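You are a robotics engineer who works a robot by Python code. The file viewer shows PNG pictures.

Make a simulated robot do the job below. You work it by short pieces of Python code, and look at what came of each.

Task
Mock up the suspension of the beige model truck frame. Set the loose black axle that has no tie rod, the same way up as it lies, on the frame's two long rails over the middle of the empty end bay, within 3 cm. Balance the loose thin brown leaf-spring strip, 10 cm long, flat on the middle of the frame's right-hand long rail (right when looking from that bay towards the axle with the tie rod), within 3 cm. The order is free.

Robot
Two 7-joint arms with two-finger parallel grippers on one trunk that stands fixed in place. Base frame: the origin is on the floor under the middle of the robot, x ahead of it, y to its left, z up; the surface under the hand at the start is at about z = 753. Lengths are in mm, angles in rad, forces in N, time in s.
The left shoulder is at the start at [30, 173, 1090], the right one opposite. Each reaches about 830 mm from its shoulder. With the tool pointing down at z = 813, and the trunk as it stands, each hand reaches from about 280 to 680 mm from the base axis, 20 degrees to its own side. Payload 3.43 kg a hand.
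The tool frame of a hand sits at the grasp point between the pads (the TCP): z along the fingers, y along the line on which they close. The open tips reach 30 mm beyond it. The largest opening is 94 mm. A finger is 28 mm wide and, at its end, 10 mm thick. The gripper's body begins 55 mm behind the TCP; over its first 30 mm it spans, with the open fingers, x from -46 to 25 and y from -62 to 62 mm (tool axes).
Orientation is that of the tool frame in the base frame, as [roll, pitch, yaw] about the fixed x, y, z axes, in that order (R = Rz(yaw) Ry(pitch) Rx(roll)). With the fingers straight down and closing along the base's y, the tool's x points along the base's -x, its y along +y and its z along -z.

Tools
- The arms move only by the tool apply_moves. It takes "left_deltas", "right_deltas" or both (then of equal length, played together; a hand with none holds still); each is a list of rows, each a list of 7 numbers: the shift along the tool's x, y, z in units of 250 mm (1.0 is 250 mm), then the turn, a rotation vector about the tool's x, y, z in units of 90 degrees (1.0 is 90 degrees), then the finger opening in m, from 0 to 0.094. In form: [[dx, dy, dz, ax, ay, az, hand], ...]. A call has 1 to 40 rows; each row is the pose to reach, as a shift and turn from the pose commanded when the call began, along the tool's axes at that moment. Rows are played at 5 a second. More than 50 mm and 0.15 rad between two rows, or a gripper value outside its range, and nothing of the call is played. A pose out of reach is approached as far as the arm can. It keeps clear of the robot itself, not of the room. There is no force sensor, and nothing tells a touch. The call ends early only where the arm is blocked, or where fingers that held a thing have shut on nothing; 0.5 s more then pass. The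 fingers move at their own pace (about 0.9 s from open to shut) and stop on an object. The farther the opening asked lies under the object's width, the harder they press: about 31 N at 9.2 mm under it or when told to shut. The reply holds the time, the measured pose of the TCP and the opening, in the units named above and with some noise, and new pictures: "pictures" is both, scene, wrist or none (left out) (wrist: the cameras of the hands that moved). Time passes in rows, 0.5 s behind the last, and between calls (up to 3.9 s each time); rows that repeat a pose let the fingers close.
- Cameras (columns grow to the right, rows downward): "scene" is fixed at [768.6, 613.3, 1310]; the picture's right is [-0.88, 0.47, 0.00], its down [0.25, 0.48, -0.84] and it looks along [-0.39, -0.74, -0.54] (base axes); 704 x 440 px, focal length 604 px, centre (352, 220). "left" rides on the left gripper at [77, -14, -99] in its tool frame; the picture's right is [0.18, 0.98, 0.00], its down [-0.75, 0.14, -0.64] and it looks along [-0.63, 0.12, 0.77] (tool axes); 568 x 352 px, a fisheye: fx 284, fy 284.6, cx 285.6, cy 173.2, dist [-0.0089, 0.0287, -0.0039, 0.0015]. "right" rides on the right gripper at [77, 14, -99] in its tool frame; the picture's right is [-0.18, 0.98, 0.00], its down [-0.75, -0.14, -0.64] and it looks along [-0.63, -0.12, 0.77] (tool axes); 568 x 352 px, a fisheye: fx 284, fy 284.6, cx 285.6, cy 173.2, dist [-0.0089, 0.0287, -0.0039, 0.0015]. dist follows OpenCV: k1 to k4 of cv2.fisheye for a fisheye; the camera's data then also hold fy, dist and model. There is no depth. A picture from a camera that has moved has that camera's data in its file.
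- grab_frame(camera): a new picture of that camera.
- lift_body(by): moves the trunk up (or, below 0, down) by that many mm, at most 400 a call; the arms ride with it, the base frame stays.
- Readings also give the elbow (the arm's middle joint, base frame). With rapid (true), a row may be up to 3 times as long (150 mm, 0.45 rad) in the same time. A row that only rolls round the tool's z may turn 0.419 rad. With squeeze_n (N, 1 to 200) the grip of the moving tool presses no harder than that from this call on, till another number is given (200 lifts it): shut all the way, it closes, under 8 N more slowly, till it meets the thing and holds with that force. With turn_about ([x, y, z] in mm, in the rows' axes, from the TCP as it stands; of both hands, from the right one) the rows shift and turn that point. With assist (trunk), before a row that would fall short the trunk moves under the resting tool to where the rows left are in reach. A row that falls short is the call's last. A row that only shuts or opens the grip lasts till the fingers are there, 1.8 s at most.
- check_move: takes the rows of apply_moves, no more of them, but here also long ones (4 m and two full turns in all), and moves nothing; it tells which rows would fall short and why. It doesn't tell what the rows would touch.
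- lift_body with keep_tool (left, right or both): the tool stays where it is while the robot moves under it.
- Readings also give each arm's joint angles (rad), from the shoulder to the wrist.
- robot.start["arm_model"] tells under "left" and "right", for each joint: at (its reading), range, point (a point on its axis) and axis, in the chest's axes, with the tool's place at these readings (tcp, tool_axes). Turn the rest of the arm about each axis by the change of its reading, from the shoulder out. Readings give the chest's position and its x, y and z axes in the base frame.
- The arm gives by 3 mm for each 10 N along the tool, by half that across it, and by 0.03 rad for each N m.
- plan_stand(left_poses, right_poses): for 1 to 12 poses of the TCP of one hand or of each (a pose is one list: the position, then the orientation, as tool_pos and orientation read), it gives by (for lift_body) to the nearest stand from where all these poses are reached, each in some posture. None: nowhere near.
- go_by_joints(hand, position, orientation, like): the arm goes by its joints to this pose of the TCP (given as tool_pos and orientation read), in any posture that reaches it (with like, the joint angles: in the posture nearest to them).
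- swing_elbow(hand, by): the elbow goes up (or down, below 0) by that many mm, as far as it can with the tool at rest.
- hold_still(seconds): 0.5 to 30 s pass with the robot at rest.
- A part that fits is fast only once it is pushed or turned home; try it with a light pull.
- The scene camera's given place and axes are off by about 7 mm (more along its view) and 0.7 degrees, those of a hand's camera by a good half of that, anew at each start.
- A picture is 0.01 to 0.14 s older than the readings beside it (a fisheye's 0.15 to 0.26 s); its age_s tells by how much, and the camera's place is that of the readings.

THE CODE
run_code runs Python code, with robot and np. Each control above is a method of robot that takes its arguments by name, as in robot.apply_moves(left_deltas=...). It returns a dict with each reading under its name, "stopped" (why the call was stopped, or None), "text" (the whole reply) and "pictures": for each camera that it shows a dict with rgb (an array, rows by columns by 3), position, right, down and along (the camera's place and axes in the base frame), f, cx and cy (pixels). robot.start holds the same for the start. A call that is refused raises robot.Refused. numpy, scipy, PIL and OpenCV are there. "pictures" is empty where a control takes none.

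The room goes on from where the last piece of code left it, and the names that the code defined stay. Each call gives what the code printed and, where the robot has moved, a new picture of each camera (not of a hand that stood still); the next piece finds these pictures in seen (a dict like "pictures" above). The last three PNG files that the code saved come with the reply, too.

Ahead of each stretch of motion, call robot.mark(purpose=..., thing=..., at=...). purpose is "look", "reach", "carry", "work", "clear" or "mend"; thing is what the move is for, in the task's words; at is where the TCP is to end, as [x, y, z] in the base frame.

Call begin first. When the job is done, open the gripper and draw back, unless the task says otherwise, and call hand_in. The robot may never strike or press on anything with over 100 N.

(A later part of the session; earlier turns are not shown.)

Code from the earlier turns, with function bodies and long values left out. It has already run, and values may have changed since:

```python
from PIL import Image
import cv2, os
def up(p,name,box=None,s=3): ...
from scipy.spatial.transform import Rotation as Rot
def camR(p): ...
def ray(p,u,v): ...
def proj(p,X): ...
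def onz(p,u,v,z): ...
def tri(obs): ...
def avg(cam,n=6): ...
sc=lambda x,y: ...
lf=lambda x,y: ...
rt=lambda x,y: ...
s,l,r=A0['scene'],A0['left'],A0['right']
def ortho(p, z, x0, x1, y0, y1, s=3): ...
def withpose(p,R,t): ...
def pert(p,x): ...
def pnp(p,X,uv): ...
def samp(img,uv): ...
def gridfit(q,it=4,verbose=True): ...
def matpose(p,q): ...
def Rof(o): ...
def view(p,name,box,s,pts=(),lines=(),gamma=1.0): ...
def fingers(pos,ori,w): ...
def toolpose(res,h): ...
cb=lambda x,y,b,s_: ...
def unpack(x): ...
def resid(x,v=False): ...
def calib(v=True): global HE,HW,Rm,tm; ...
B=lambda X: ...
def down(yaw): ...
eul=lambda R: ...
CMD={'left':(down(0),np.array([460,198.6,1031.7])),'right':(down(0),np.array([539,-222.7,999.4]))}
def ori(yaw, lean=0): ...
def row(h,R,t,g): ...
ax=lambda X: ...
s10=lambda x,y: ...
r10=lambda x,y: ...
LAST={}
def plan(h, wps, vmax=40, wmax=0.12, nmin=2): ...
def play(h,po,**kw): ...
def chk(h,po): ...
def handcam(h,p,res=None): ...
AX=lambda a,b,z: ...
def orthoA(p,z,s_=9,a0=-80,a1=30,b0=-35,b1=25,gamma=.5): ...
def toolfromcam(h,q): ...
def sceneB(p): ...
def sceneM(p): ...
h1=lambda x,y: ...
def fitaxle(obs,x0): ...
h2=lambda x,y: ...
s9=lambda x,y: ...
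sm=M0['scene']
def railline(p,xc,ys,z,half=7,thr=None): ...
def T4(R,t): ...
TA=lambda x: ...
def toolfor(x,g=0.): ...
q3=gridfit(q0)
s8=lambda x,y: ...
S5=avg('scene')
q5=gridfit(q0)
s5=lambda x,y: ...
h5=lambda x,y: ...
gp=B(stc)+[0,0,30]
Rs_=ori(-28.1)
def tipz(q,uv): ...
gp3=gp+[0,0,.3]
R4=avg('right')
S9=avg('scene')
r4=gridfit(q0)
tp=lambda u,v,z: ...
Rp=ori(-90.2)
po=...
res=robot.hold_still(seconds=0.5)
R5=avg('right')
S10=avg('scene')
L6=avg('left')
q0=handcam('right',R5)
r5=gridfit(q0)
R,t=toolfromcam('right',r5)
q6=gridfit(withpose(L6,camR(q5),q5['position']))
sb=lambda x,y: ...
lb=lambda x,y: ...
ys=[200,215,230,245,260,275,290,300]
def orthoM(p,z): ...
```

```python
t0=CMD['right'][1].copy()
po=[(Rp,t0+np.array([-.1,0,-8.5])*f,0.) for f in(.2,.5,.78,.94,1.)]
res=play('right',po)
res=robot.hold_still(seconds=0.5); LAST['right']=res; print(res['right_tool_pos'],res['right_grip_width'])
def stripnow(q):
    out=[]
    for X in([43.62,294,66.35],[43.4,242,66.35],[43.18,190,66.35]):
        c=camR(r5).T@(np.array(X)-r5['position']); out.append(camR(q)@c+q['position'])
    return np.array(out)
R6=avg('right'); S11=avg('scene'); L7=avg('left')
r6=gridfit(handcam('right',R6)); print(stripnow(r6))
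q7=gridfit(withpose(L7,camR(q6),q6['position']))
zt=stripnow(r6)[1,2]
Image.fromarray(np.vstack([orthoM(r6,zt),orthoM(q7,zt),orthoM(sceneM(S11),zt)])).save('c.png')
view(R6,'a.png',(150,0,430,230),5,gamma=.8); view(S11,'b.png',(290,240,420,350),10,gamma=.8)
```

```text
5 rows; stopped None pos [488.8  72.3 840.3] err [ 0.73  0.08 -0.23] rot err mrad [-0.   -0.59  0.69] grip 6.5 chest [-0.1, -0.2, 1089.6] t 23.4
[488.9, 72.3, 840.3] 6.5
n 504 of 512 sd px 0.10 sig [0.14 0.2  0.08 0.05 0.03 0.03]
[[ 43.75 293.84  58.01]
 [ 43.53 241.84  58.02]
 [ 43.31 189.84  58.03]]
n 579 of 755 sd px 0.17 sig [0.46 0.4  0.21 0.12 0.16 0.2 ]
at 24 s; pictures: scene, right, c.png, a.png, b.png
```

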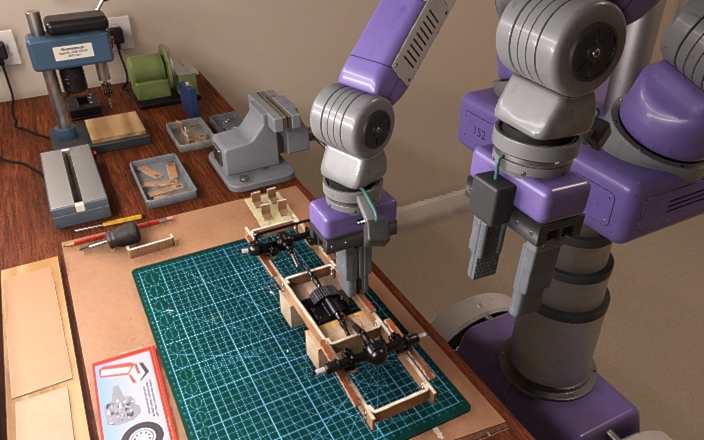

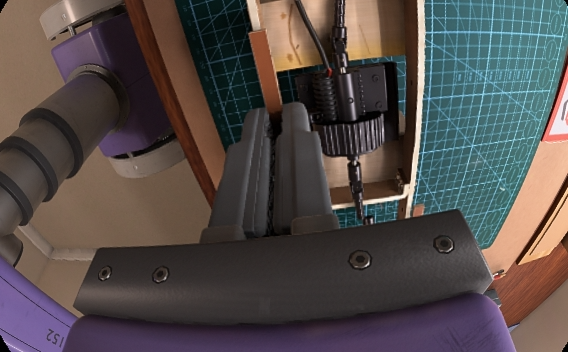

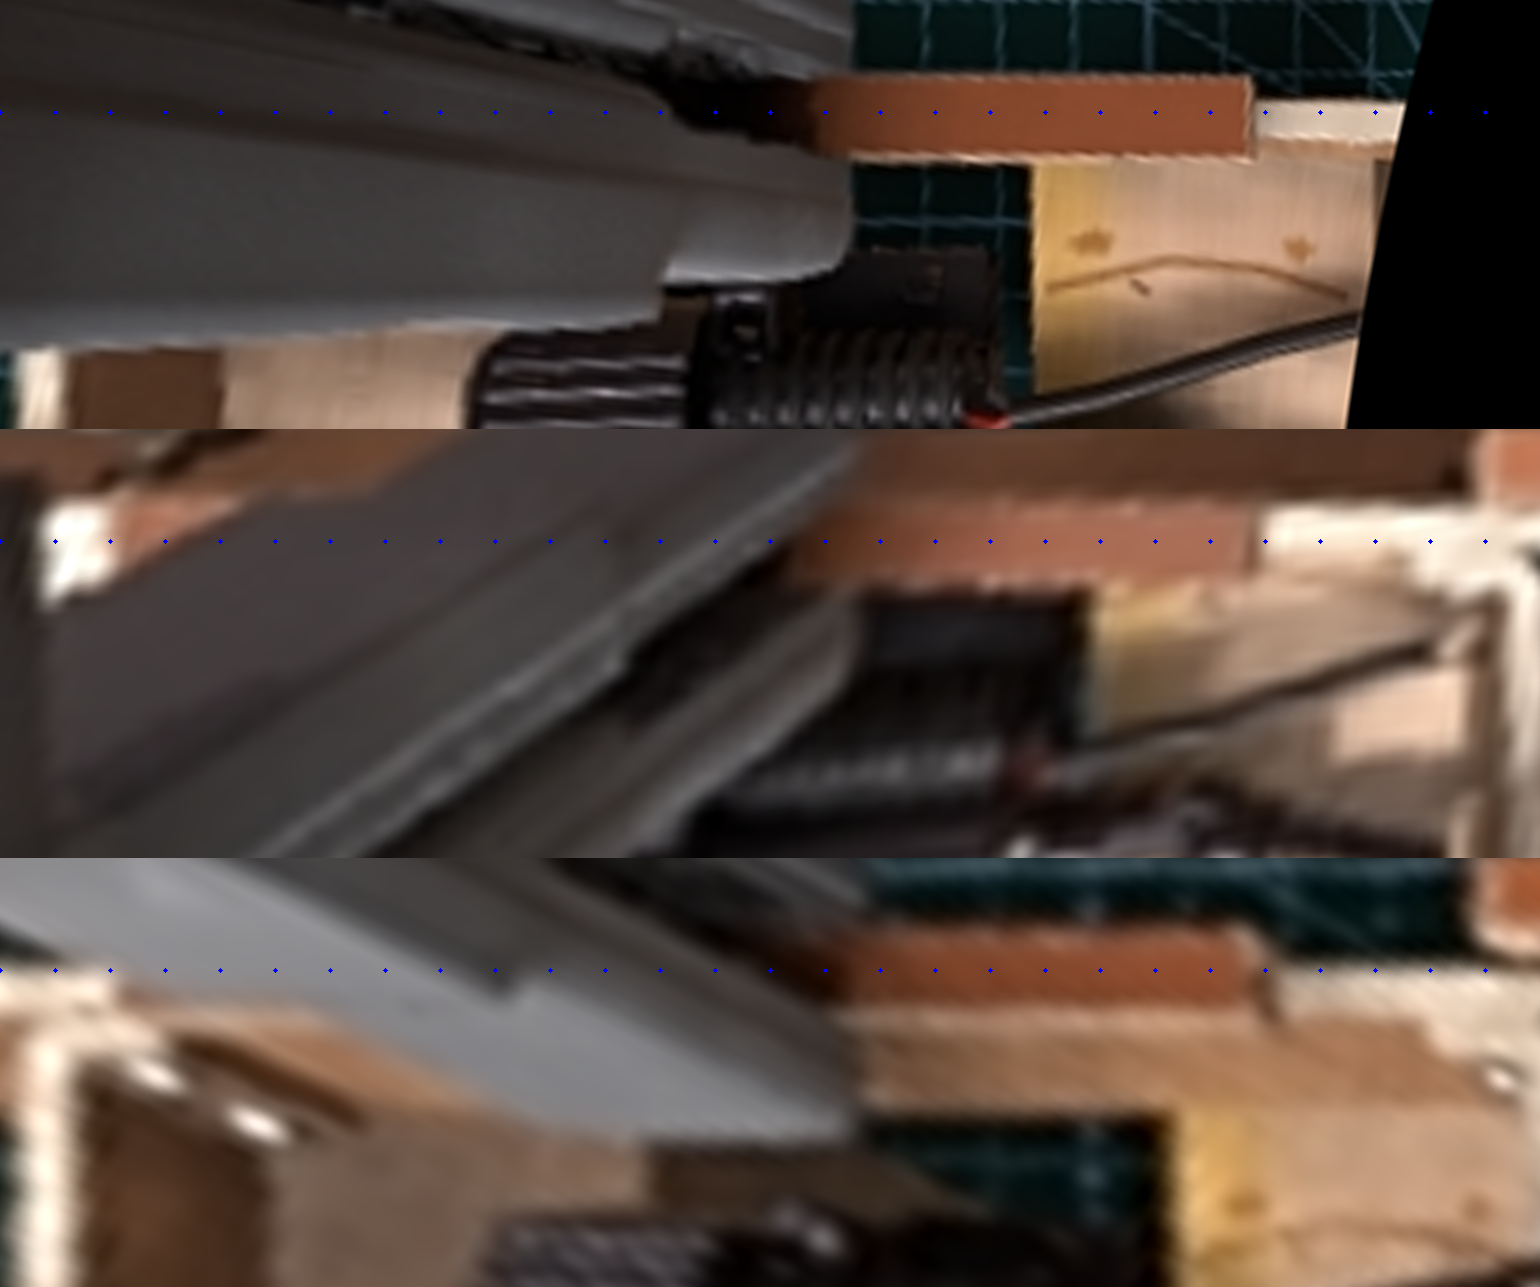

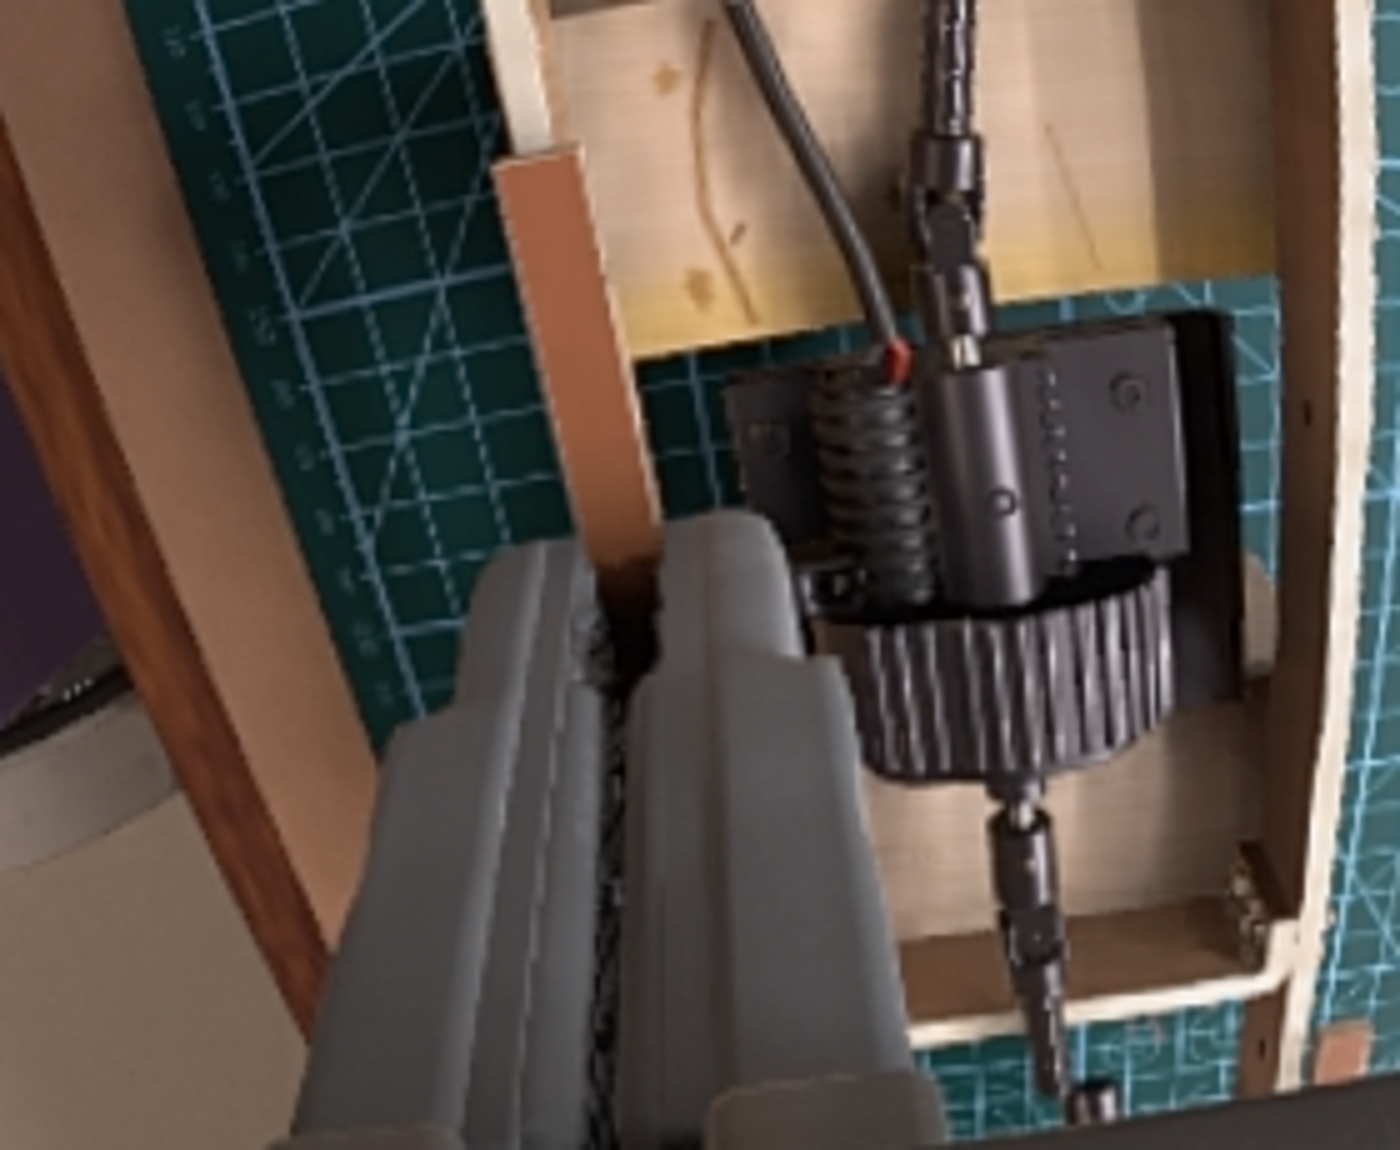

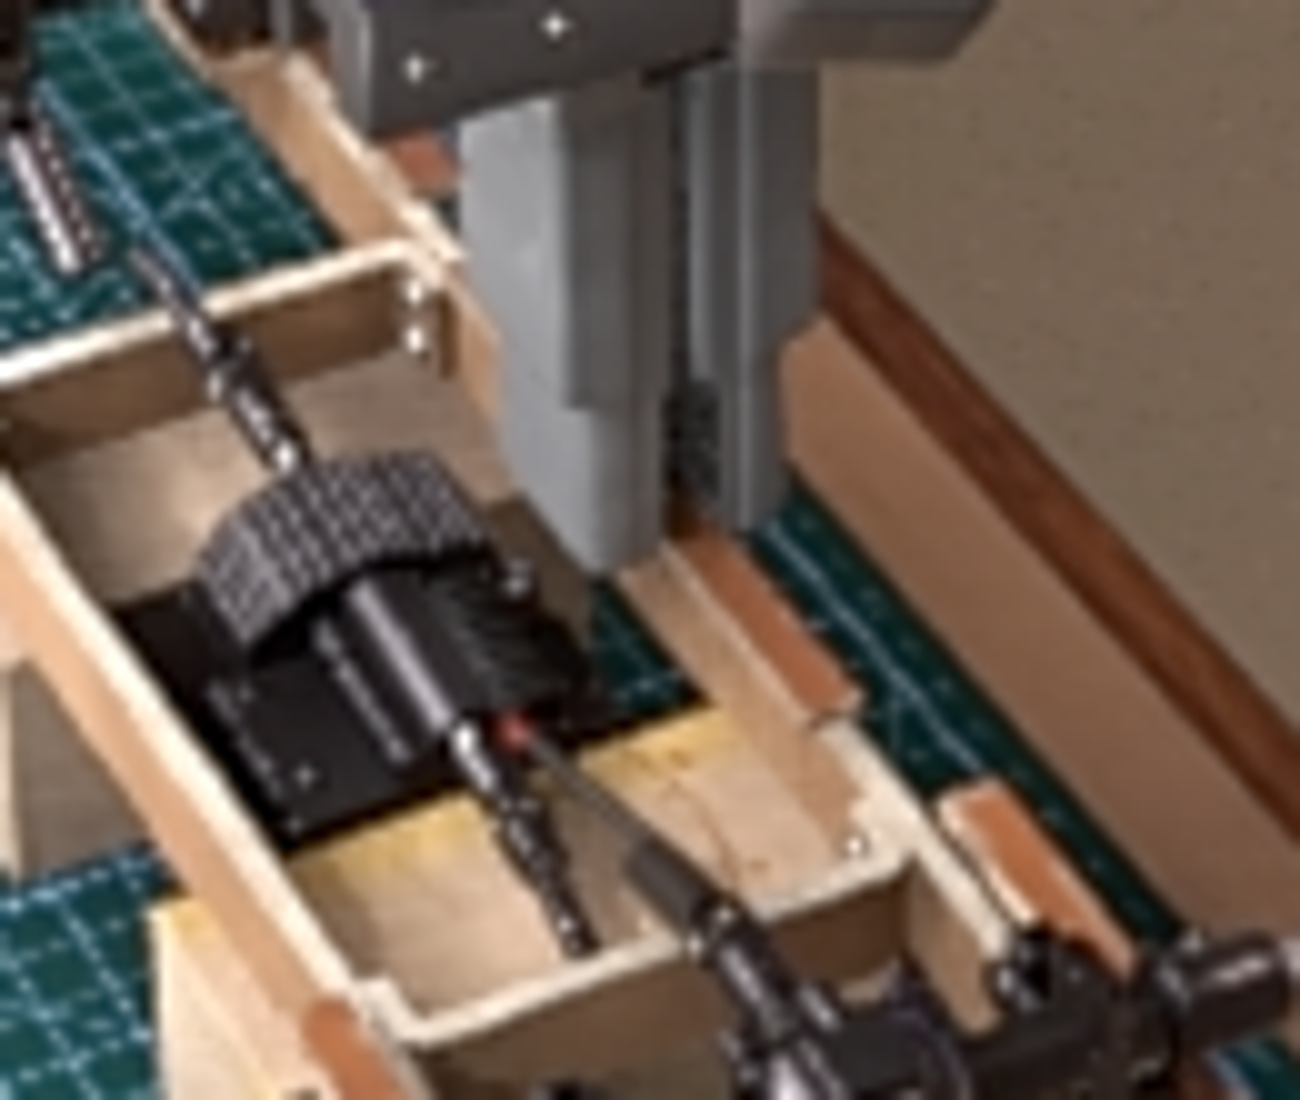

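```python
t1=CMD['right'][1].copy()
res=play('right',[(Rp,t1+np.array([-.2,0,-.7])*f,0.) for f in(.6,.95,1.)])
R7=avg('right'); r7=gridfit(handcam('right',R7)); print(stripnow(r7))
Image.fromarray(np.hstack([view(p,None,(235,0,295,120),9) for p in(R6,R7)])).save('a.png')
```

```text
3 rows; stopped None pos [488.3  72.5 840.2] err [0.43 0.28 0.37] rot err mrad [-0.   -0.59  0.69] grip 6.5 chest [-0.1, -0.3, 1089.6] t 24.6
n 503 of 511 sd px 0.10 sig [0.14 0.2  0.09 0.05 0.03 0.03]
[[ 43.24 294.02  57.97]
 [ 43.02 242.02  57.99]
 [ 42.8  190.02  58.01]]
at 25 s; pictures: scene, a.png
```

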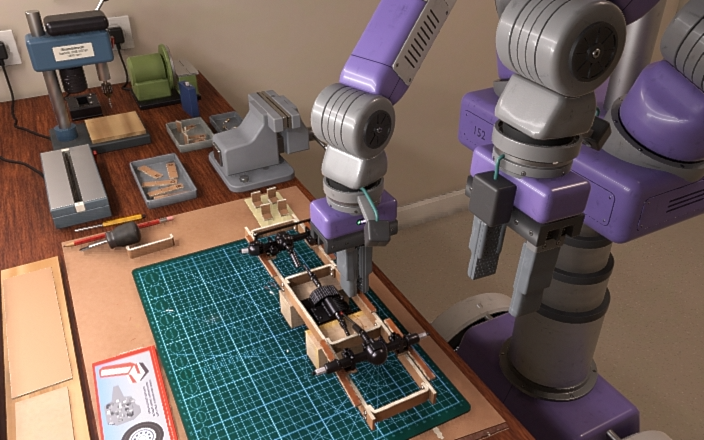

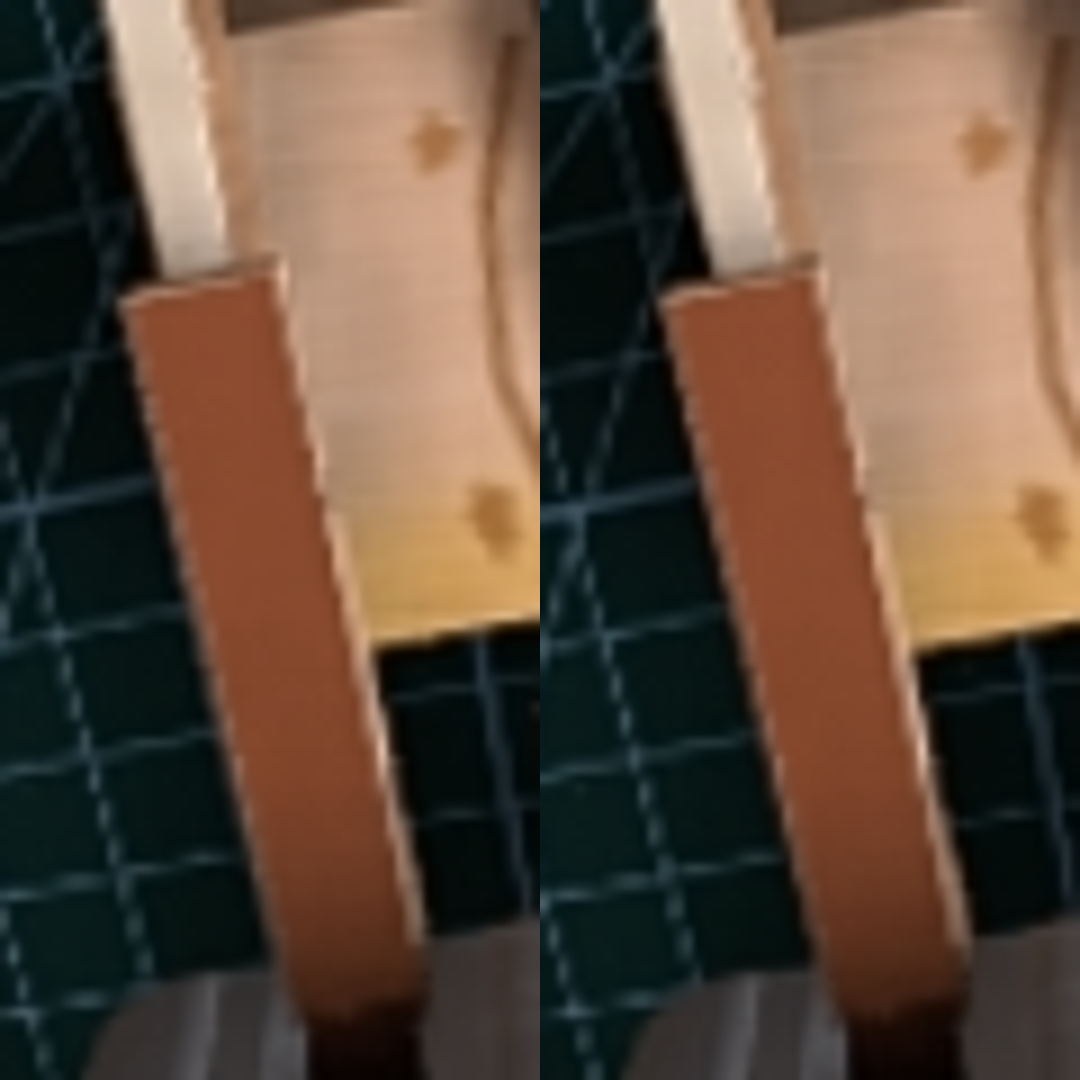

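```python
t2=CMD['right'][1].copy(); endR=np.array([480,-40,985.])
robot.mark(purpose='clear',thing='loose thin brown leaf-spring strip',at=endR.tolist())
res=play('right',[(Rp,t2,.0145)])
R8=avg('right'); r8=gridfit(handcam('right',R8)); print(stripnow(r8)); S12=avg('scene')
view(R8,'a.png',(150,0,430,230),5,gamma=.8); view(S12,'b.png',(290,240,420,350),10,gamma=.8)
```

```text
1 rows; stopped None pos [487.3  73.  838.8] err [-0.57  0.78 -1.03] rot err mrad [-0.   -0.59  0.69] grip 14.4 chest [0.1, -0.2, 1089.6] t 25.2
n 501 of 510 sd px 0.10 sig [0.14 0.2  0.09 0.05 0.03 0.03]
[[ 42.82 294.02  57.44]
 [ 42.6  242.02  57.49]
 [ 42.38 190.02  57.53]]
at 25 s; pictures: scene, right, a.png, b.png
```

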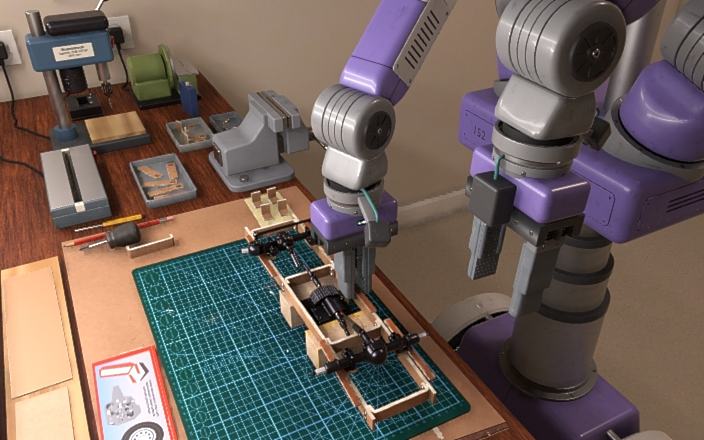

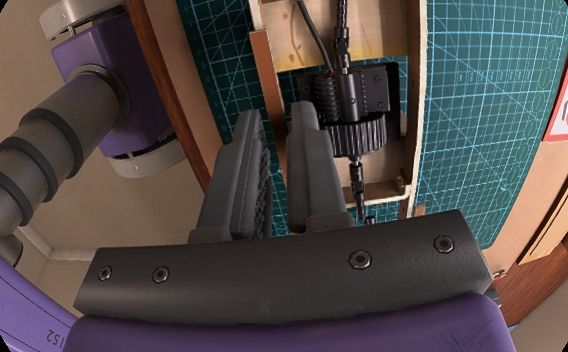

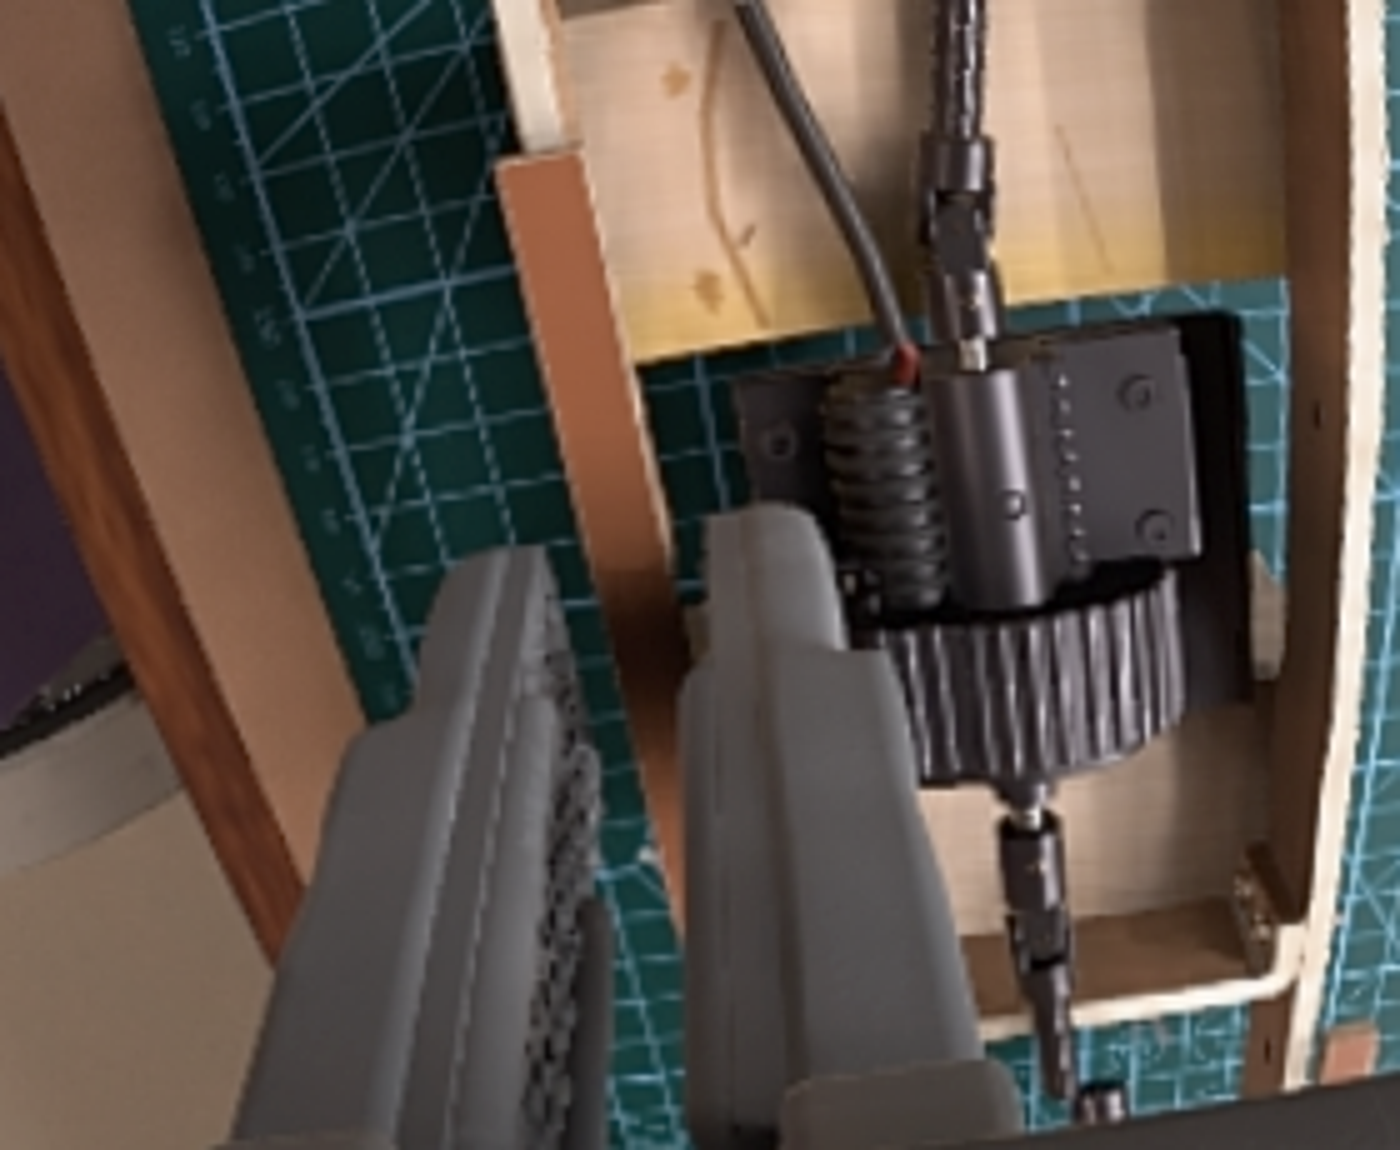

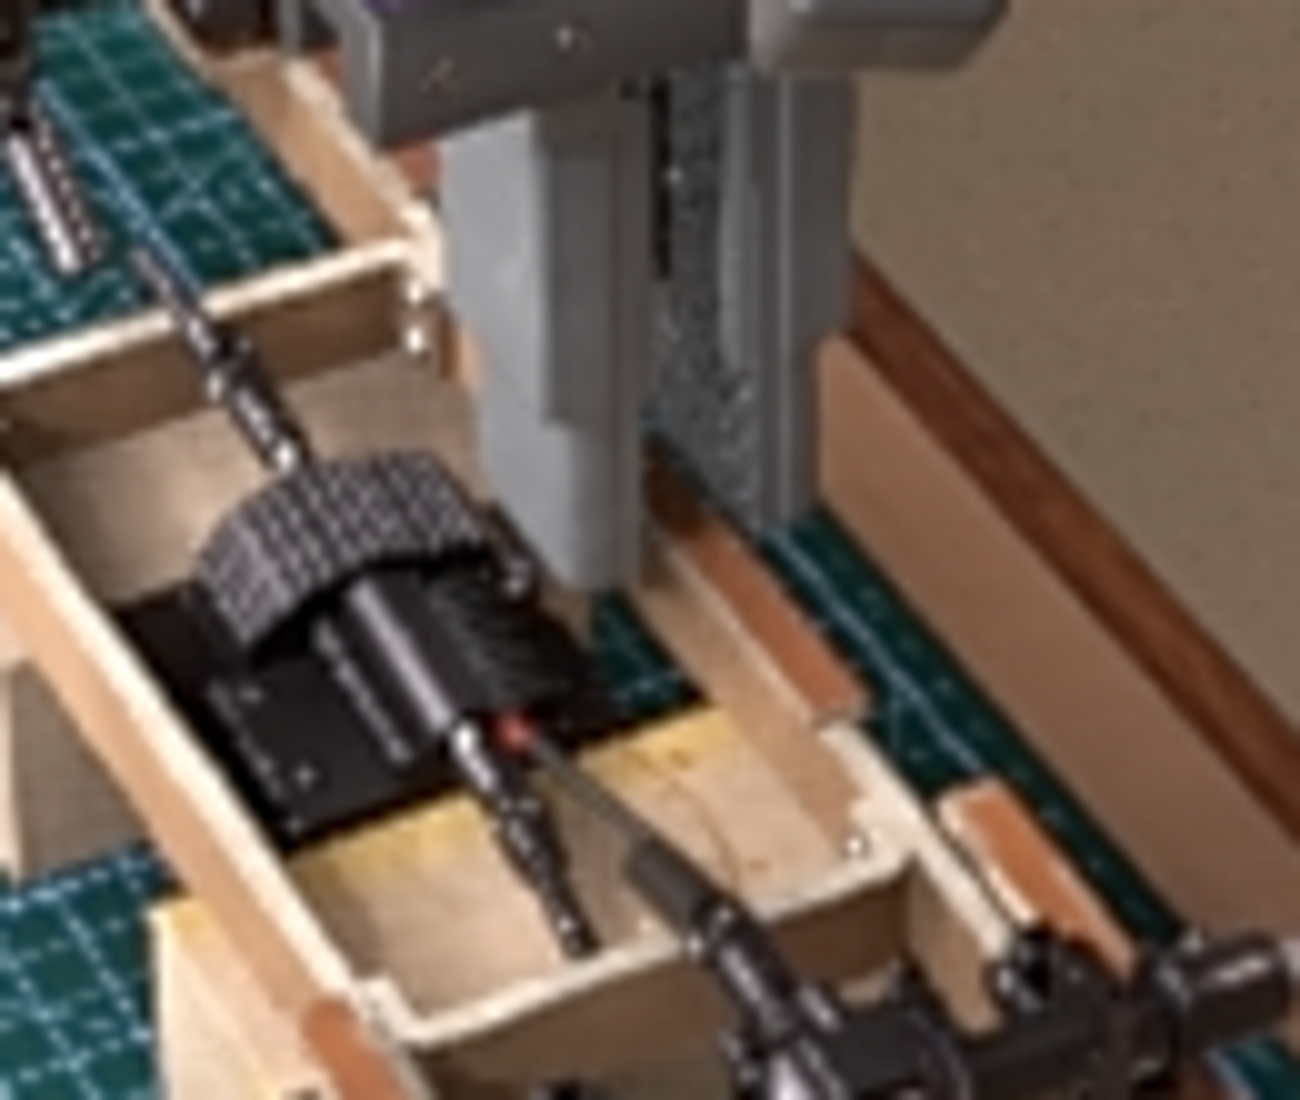

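```python
po=plan('right',[(Rp,t2+[.3,0,14],.0145,1.5),(Rp,t2+[0,0,60],.03,2),(ori(-80),endR,.07)],vmax=34); chk('right',po)
res=play('right',po)
robot.hold_still(seconds=1.0)
S13=avg('scene'); L9=avg('left'); R9=avg('right')
q9=gridfit(withpose(L9,camR(q7),q7['position']))
Image.fromarray(np.vstack([orthoM(q9,57.4),orthoM(sceneM(S13),57.4)])).save('a.png')
view(S13,'b.png',(220,195,460,435),5,gamma=.8)
Image.fromarray(np.vstack([ortho(p,56,0,160,20,450,3.4) for p in(q9,sceneM(S13))])).save('c.png')
```

```text
every row is in reach
10 rows; stopped None pos [480.8 -40.3 985.9] err [ 0.8 -0.3  0.9] rot err mrad [ 0.37  3.71 -3.33] grip 71.2 chest [-0.1, -0.2, 1089.6] t 28.0
n 772 of 992 sd px 0.19 sig [0.38 0.36 0.19 0.12 0.13 0.18]
at 29 s; pictures: scene, right, a.png, b.png, c.png
```

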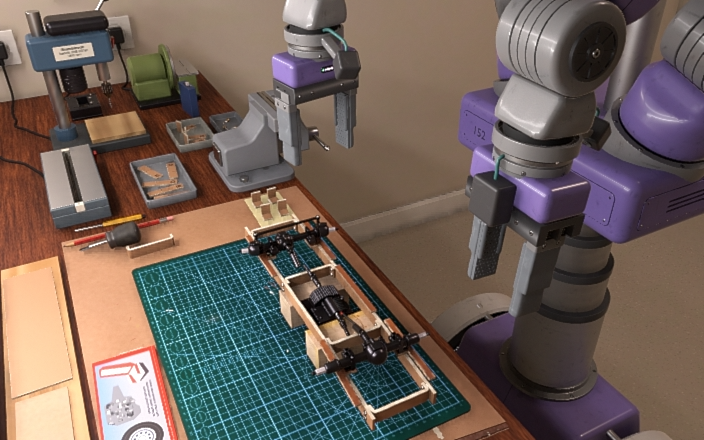

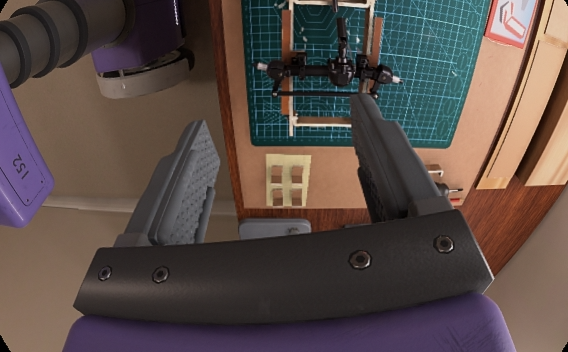

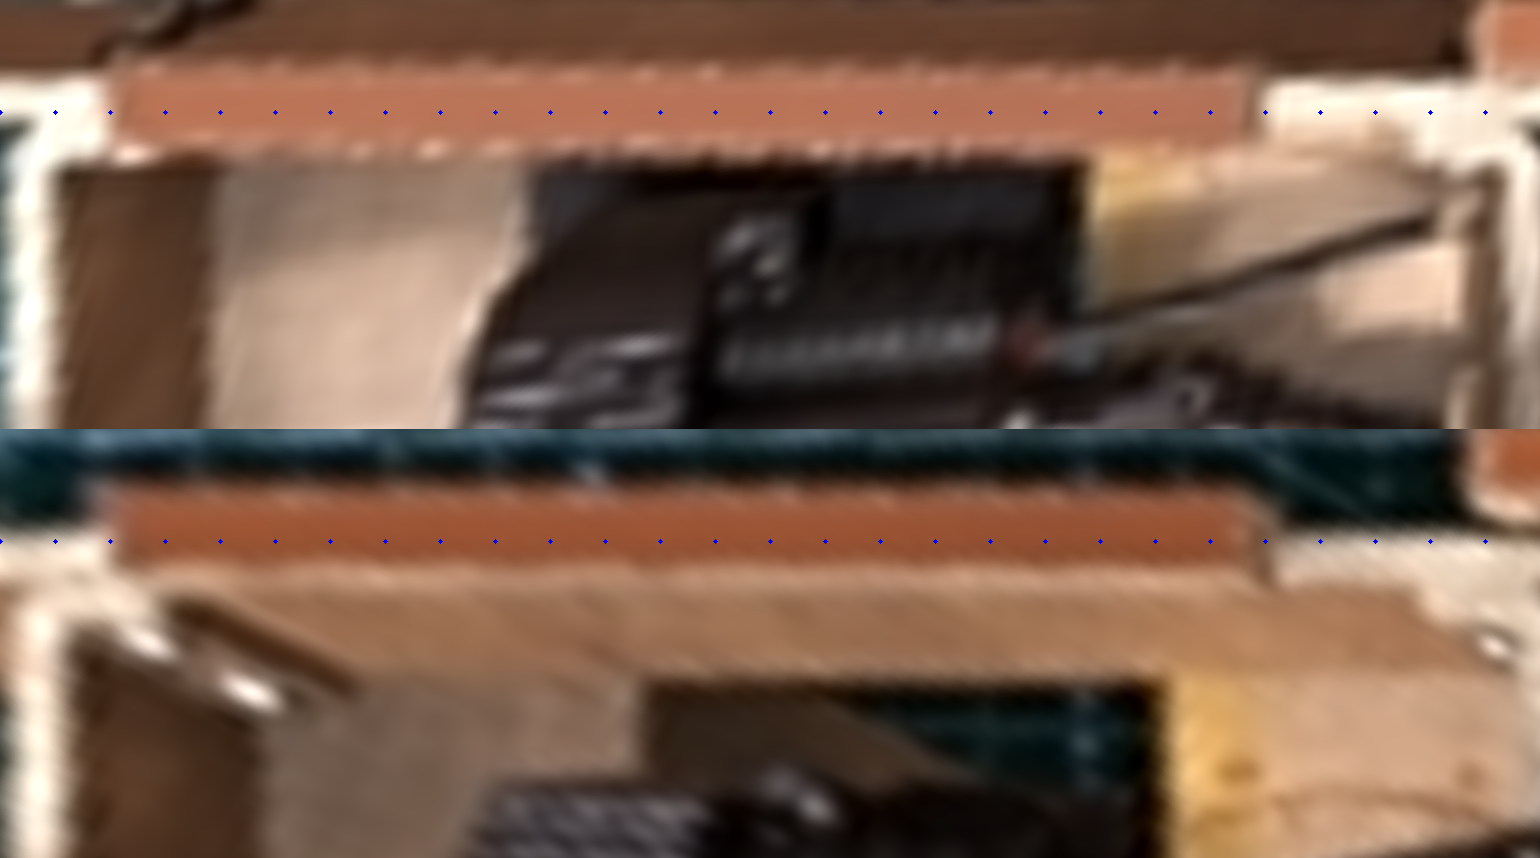

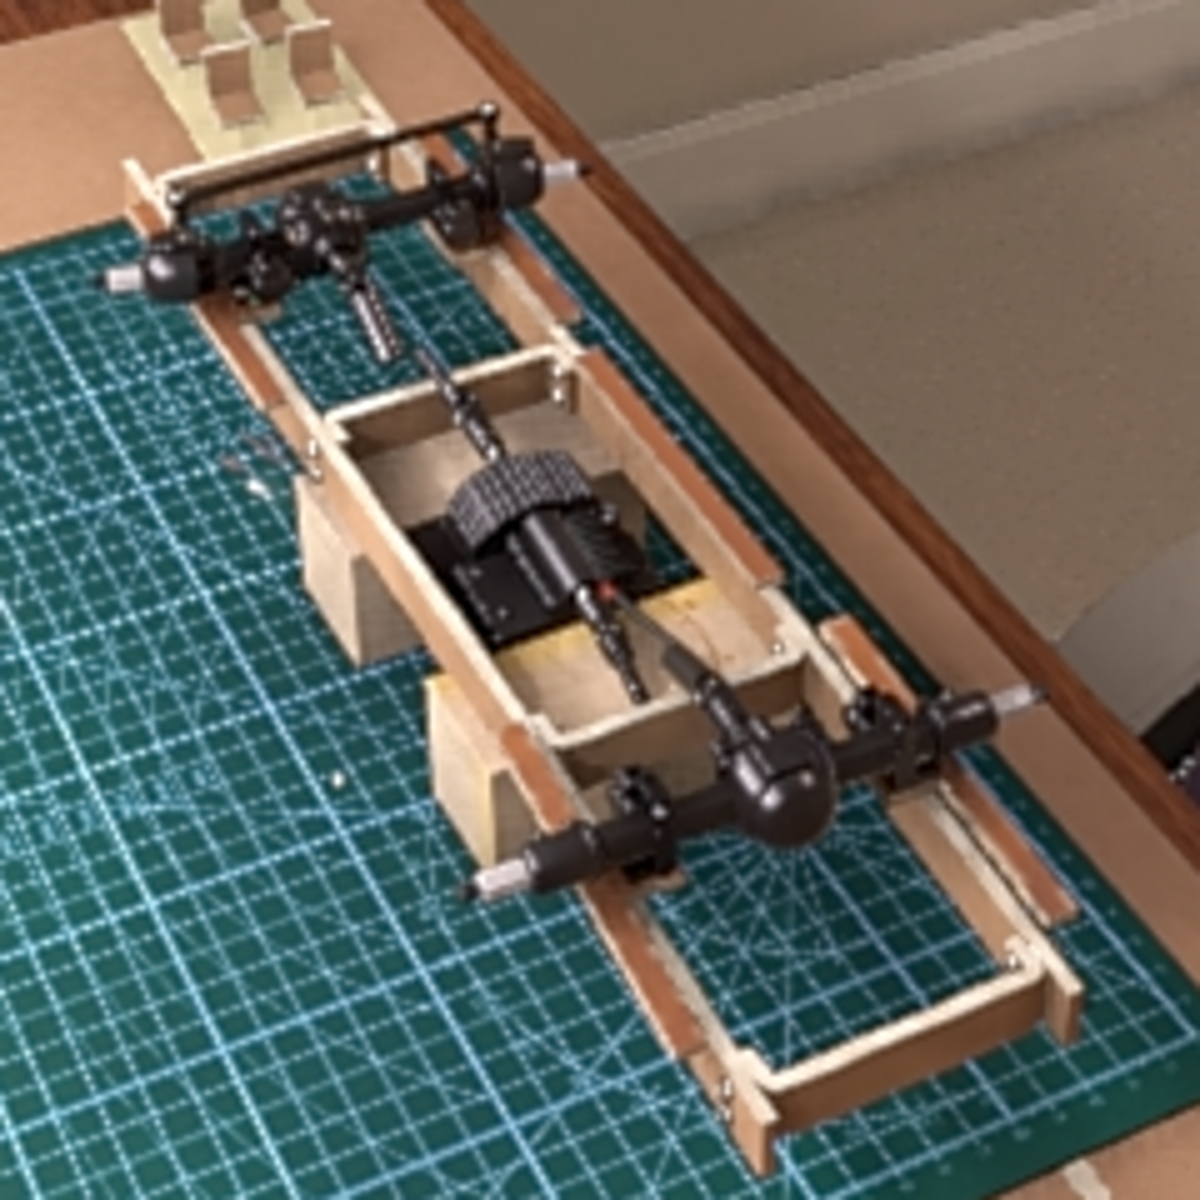

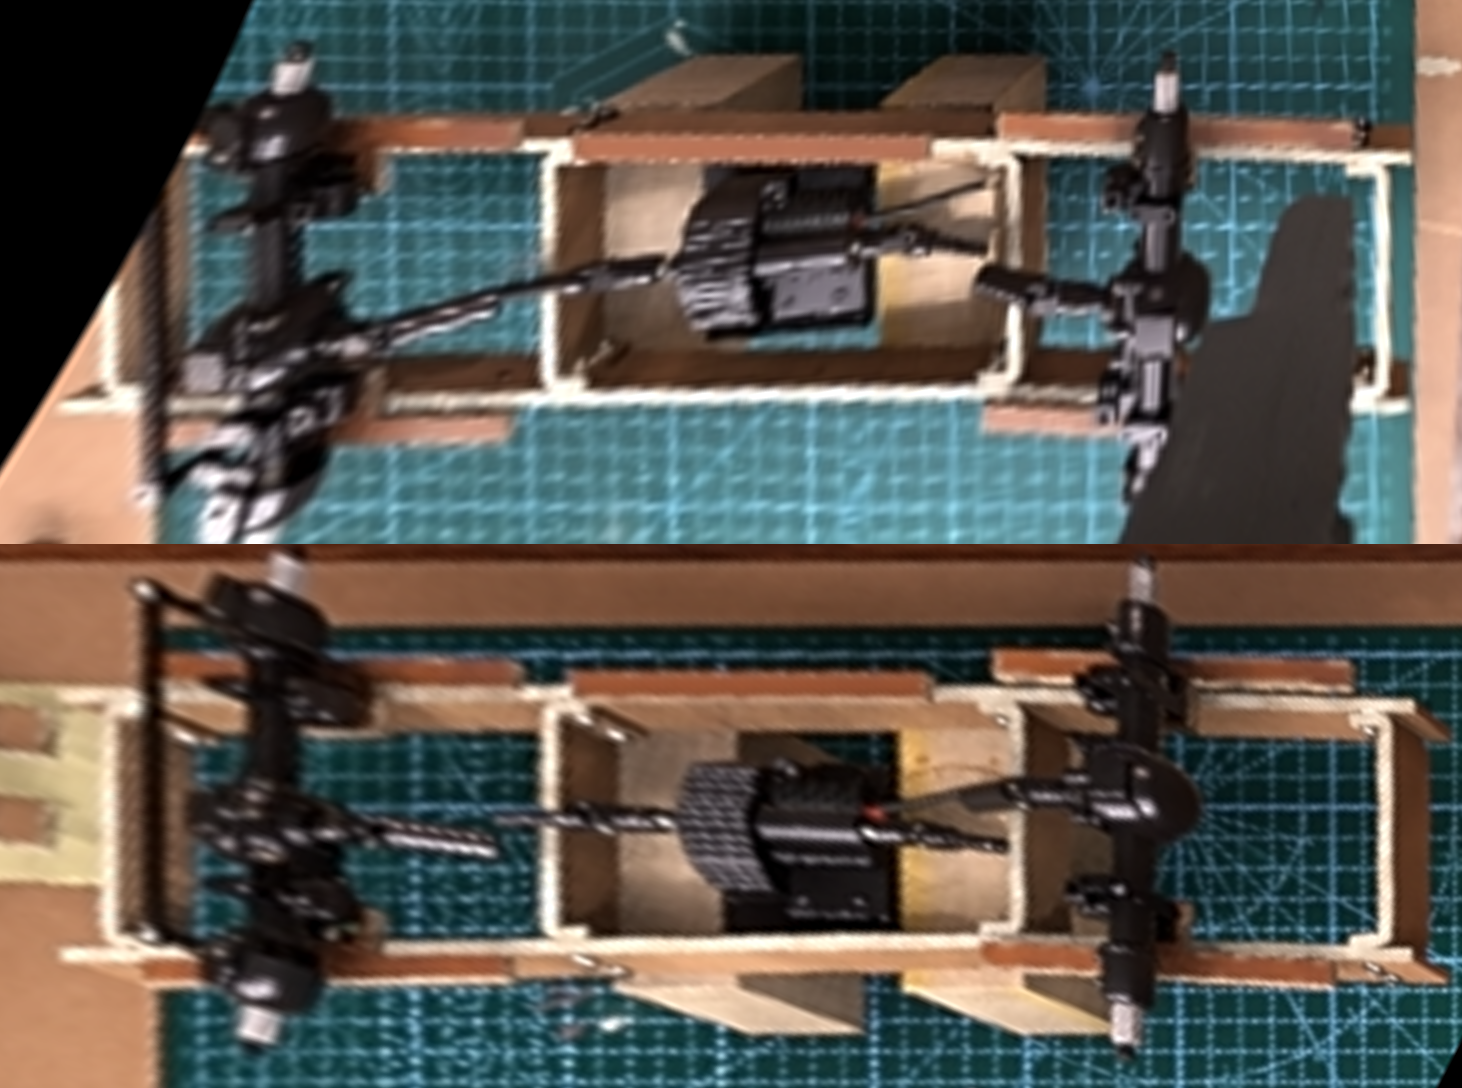

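```python
robot.hold_still(seconds=3.0)
S14=avg('scene'); L10=avg('left')
print(np.abs(S14['rgb'].astype(int)-S13['rgb'])[200:435,230:445].max(),np.abs(L10['rgb'].astype(int)-L9['rgb'])[50:150,0:260].max())
d=np.abs(S14['rgb'].astype(int)-s['rgb']).max(2); up(np.clip(d*2,0,255).astype(np.uint8),'a.png',None,2)
Image.fromarray(np.vstack([orthoM(q9,57.4),orthoM(withpose(L10,camR(q9),q9['position']),57.4)])).save('b.png')
```

```text
2 44
at 32 s; pictures: scene, a.png, b.png
```

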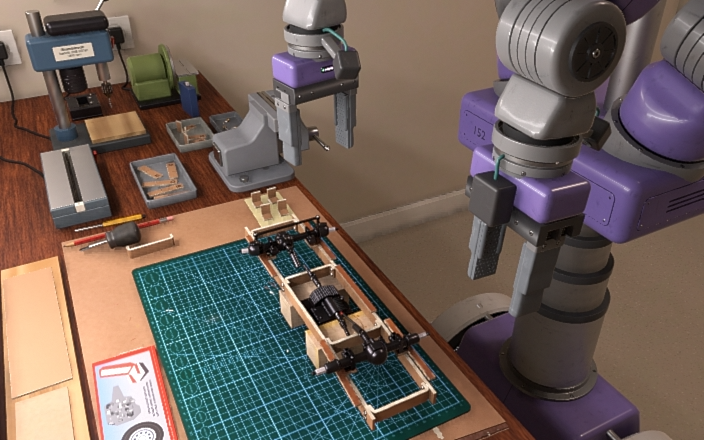

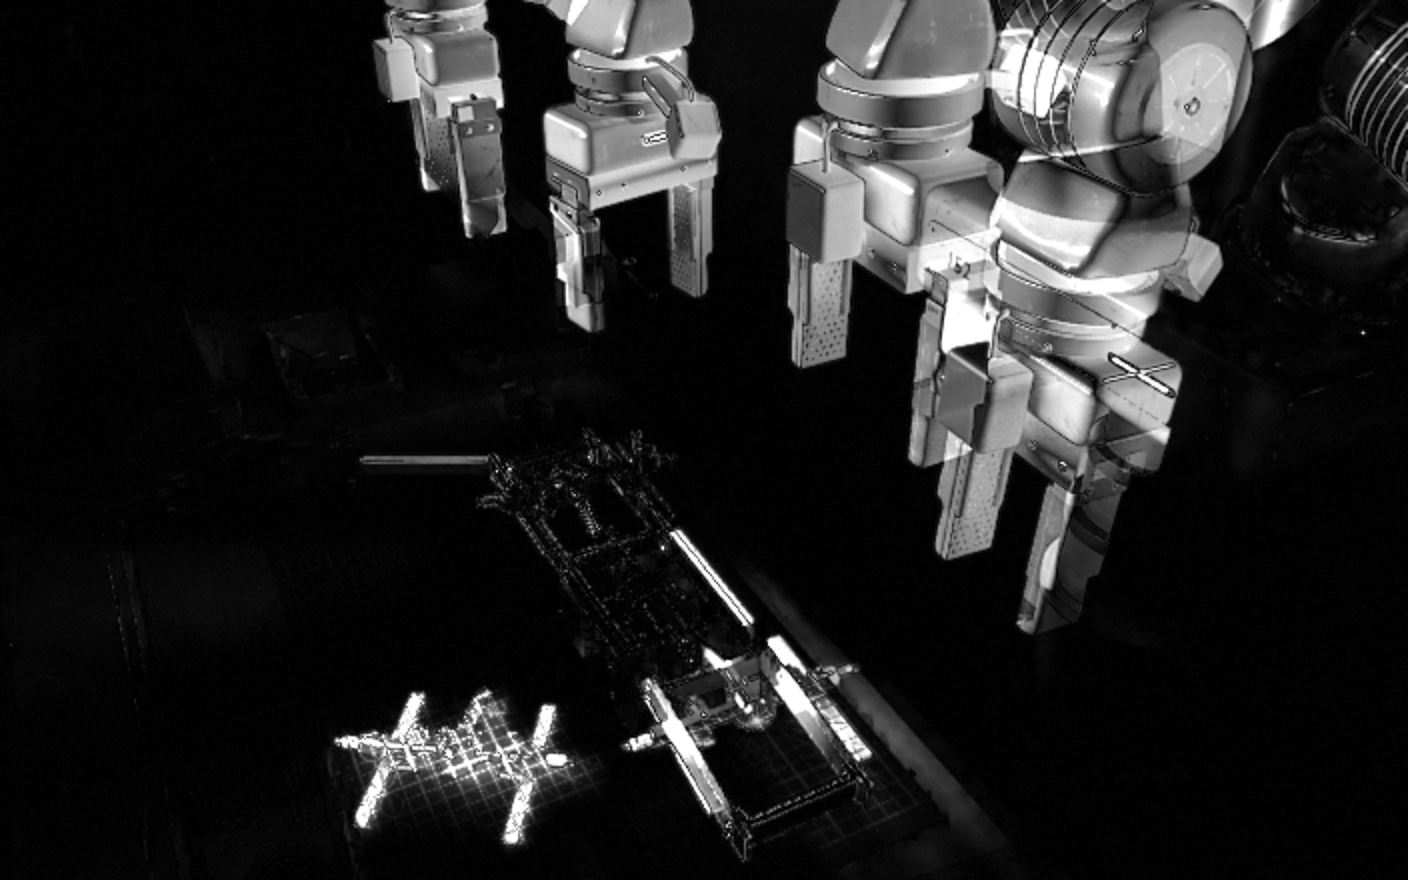

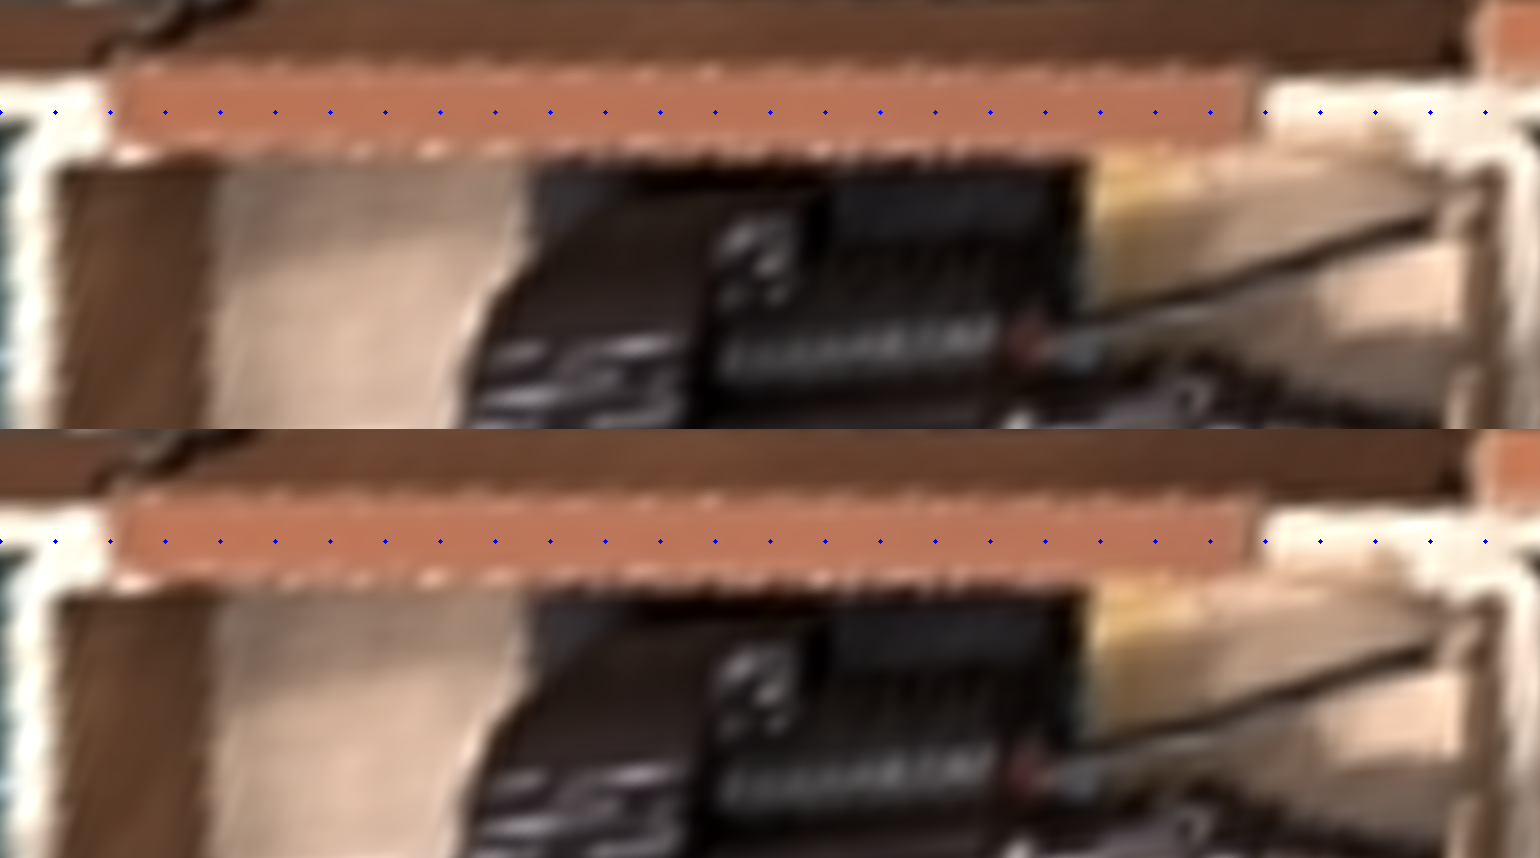

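Request:
hand_in()

```text
Handed in.
```

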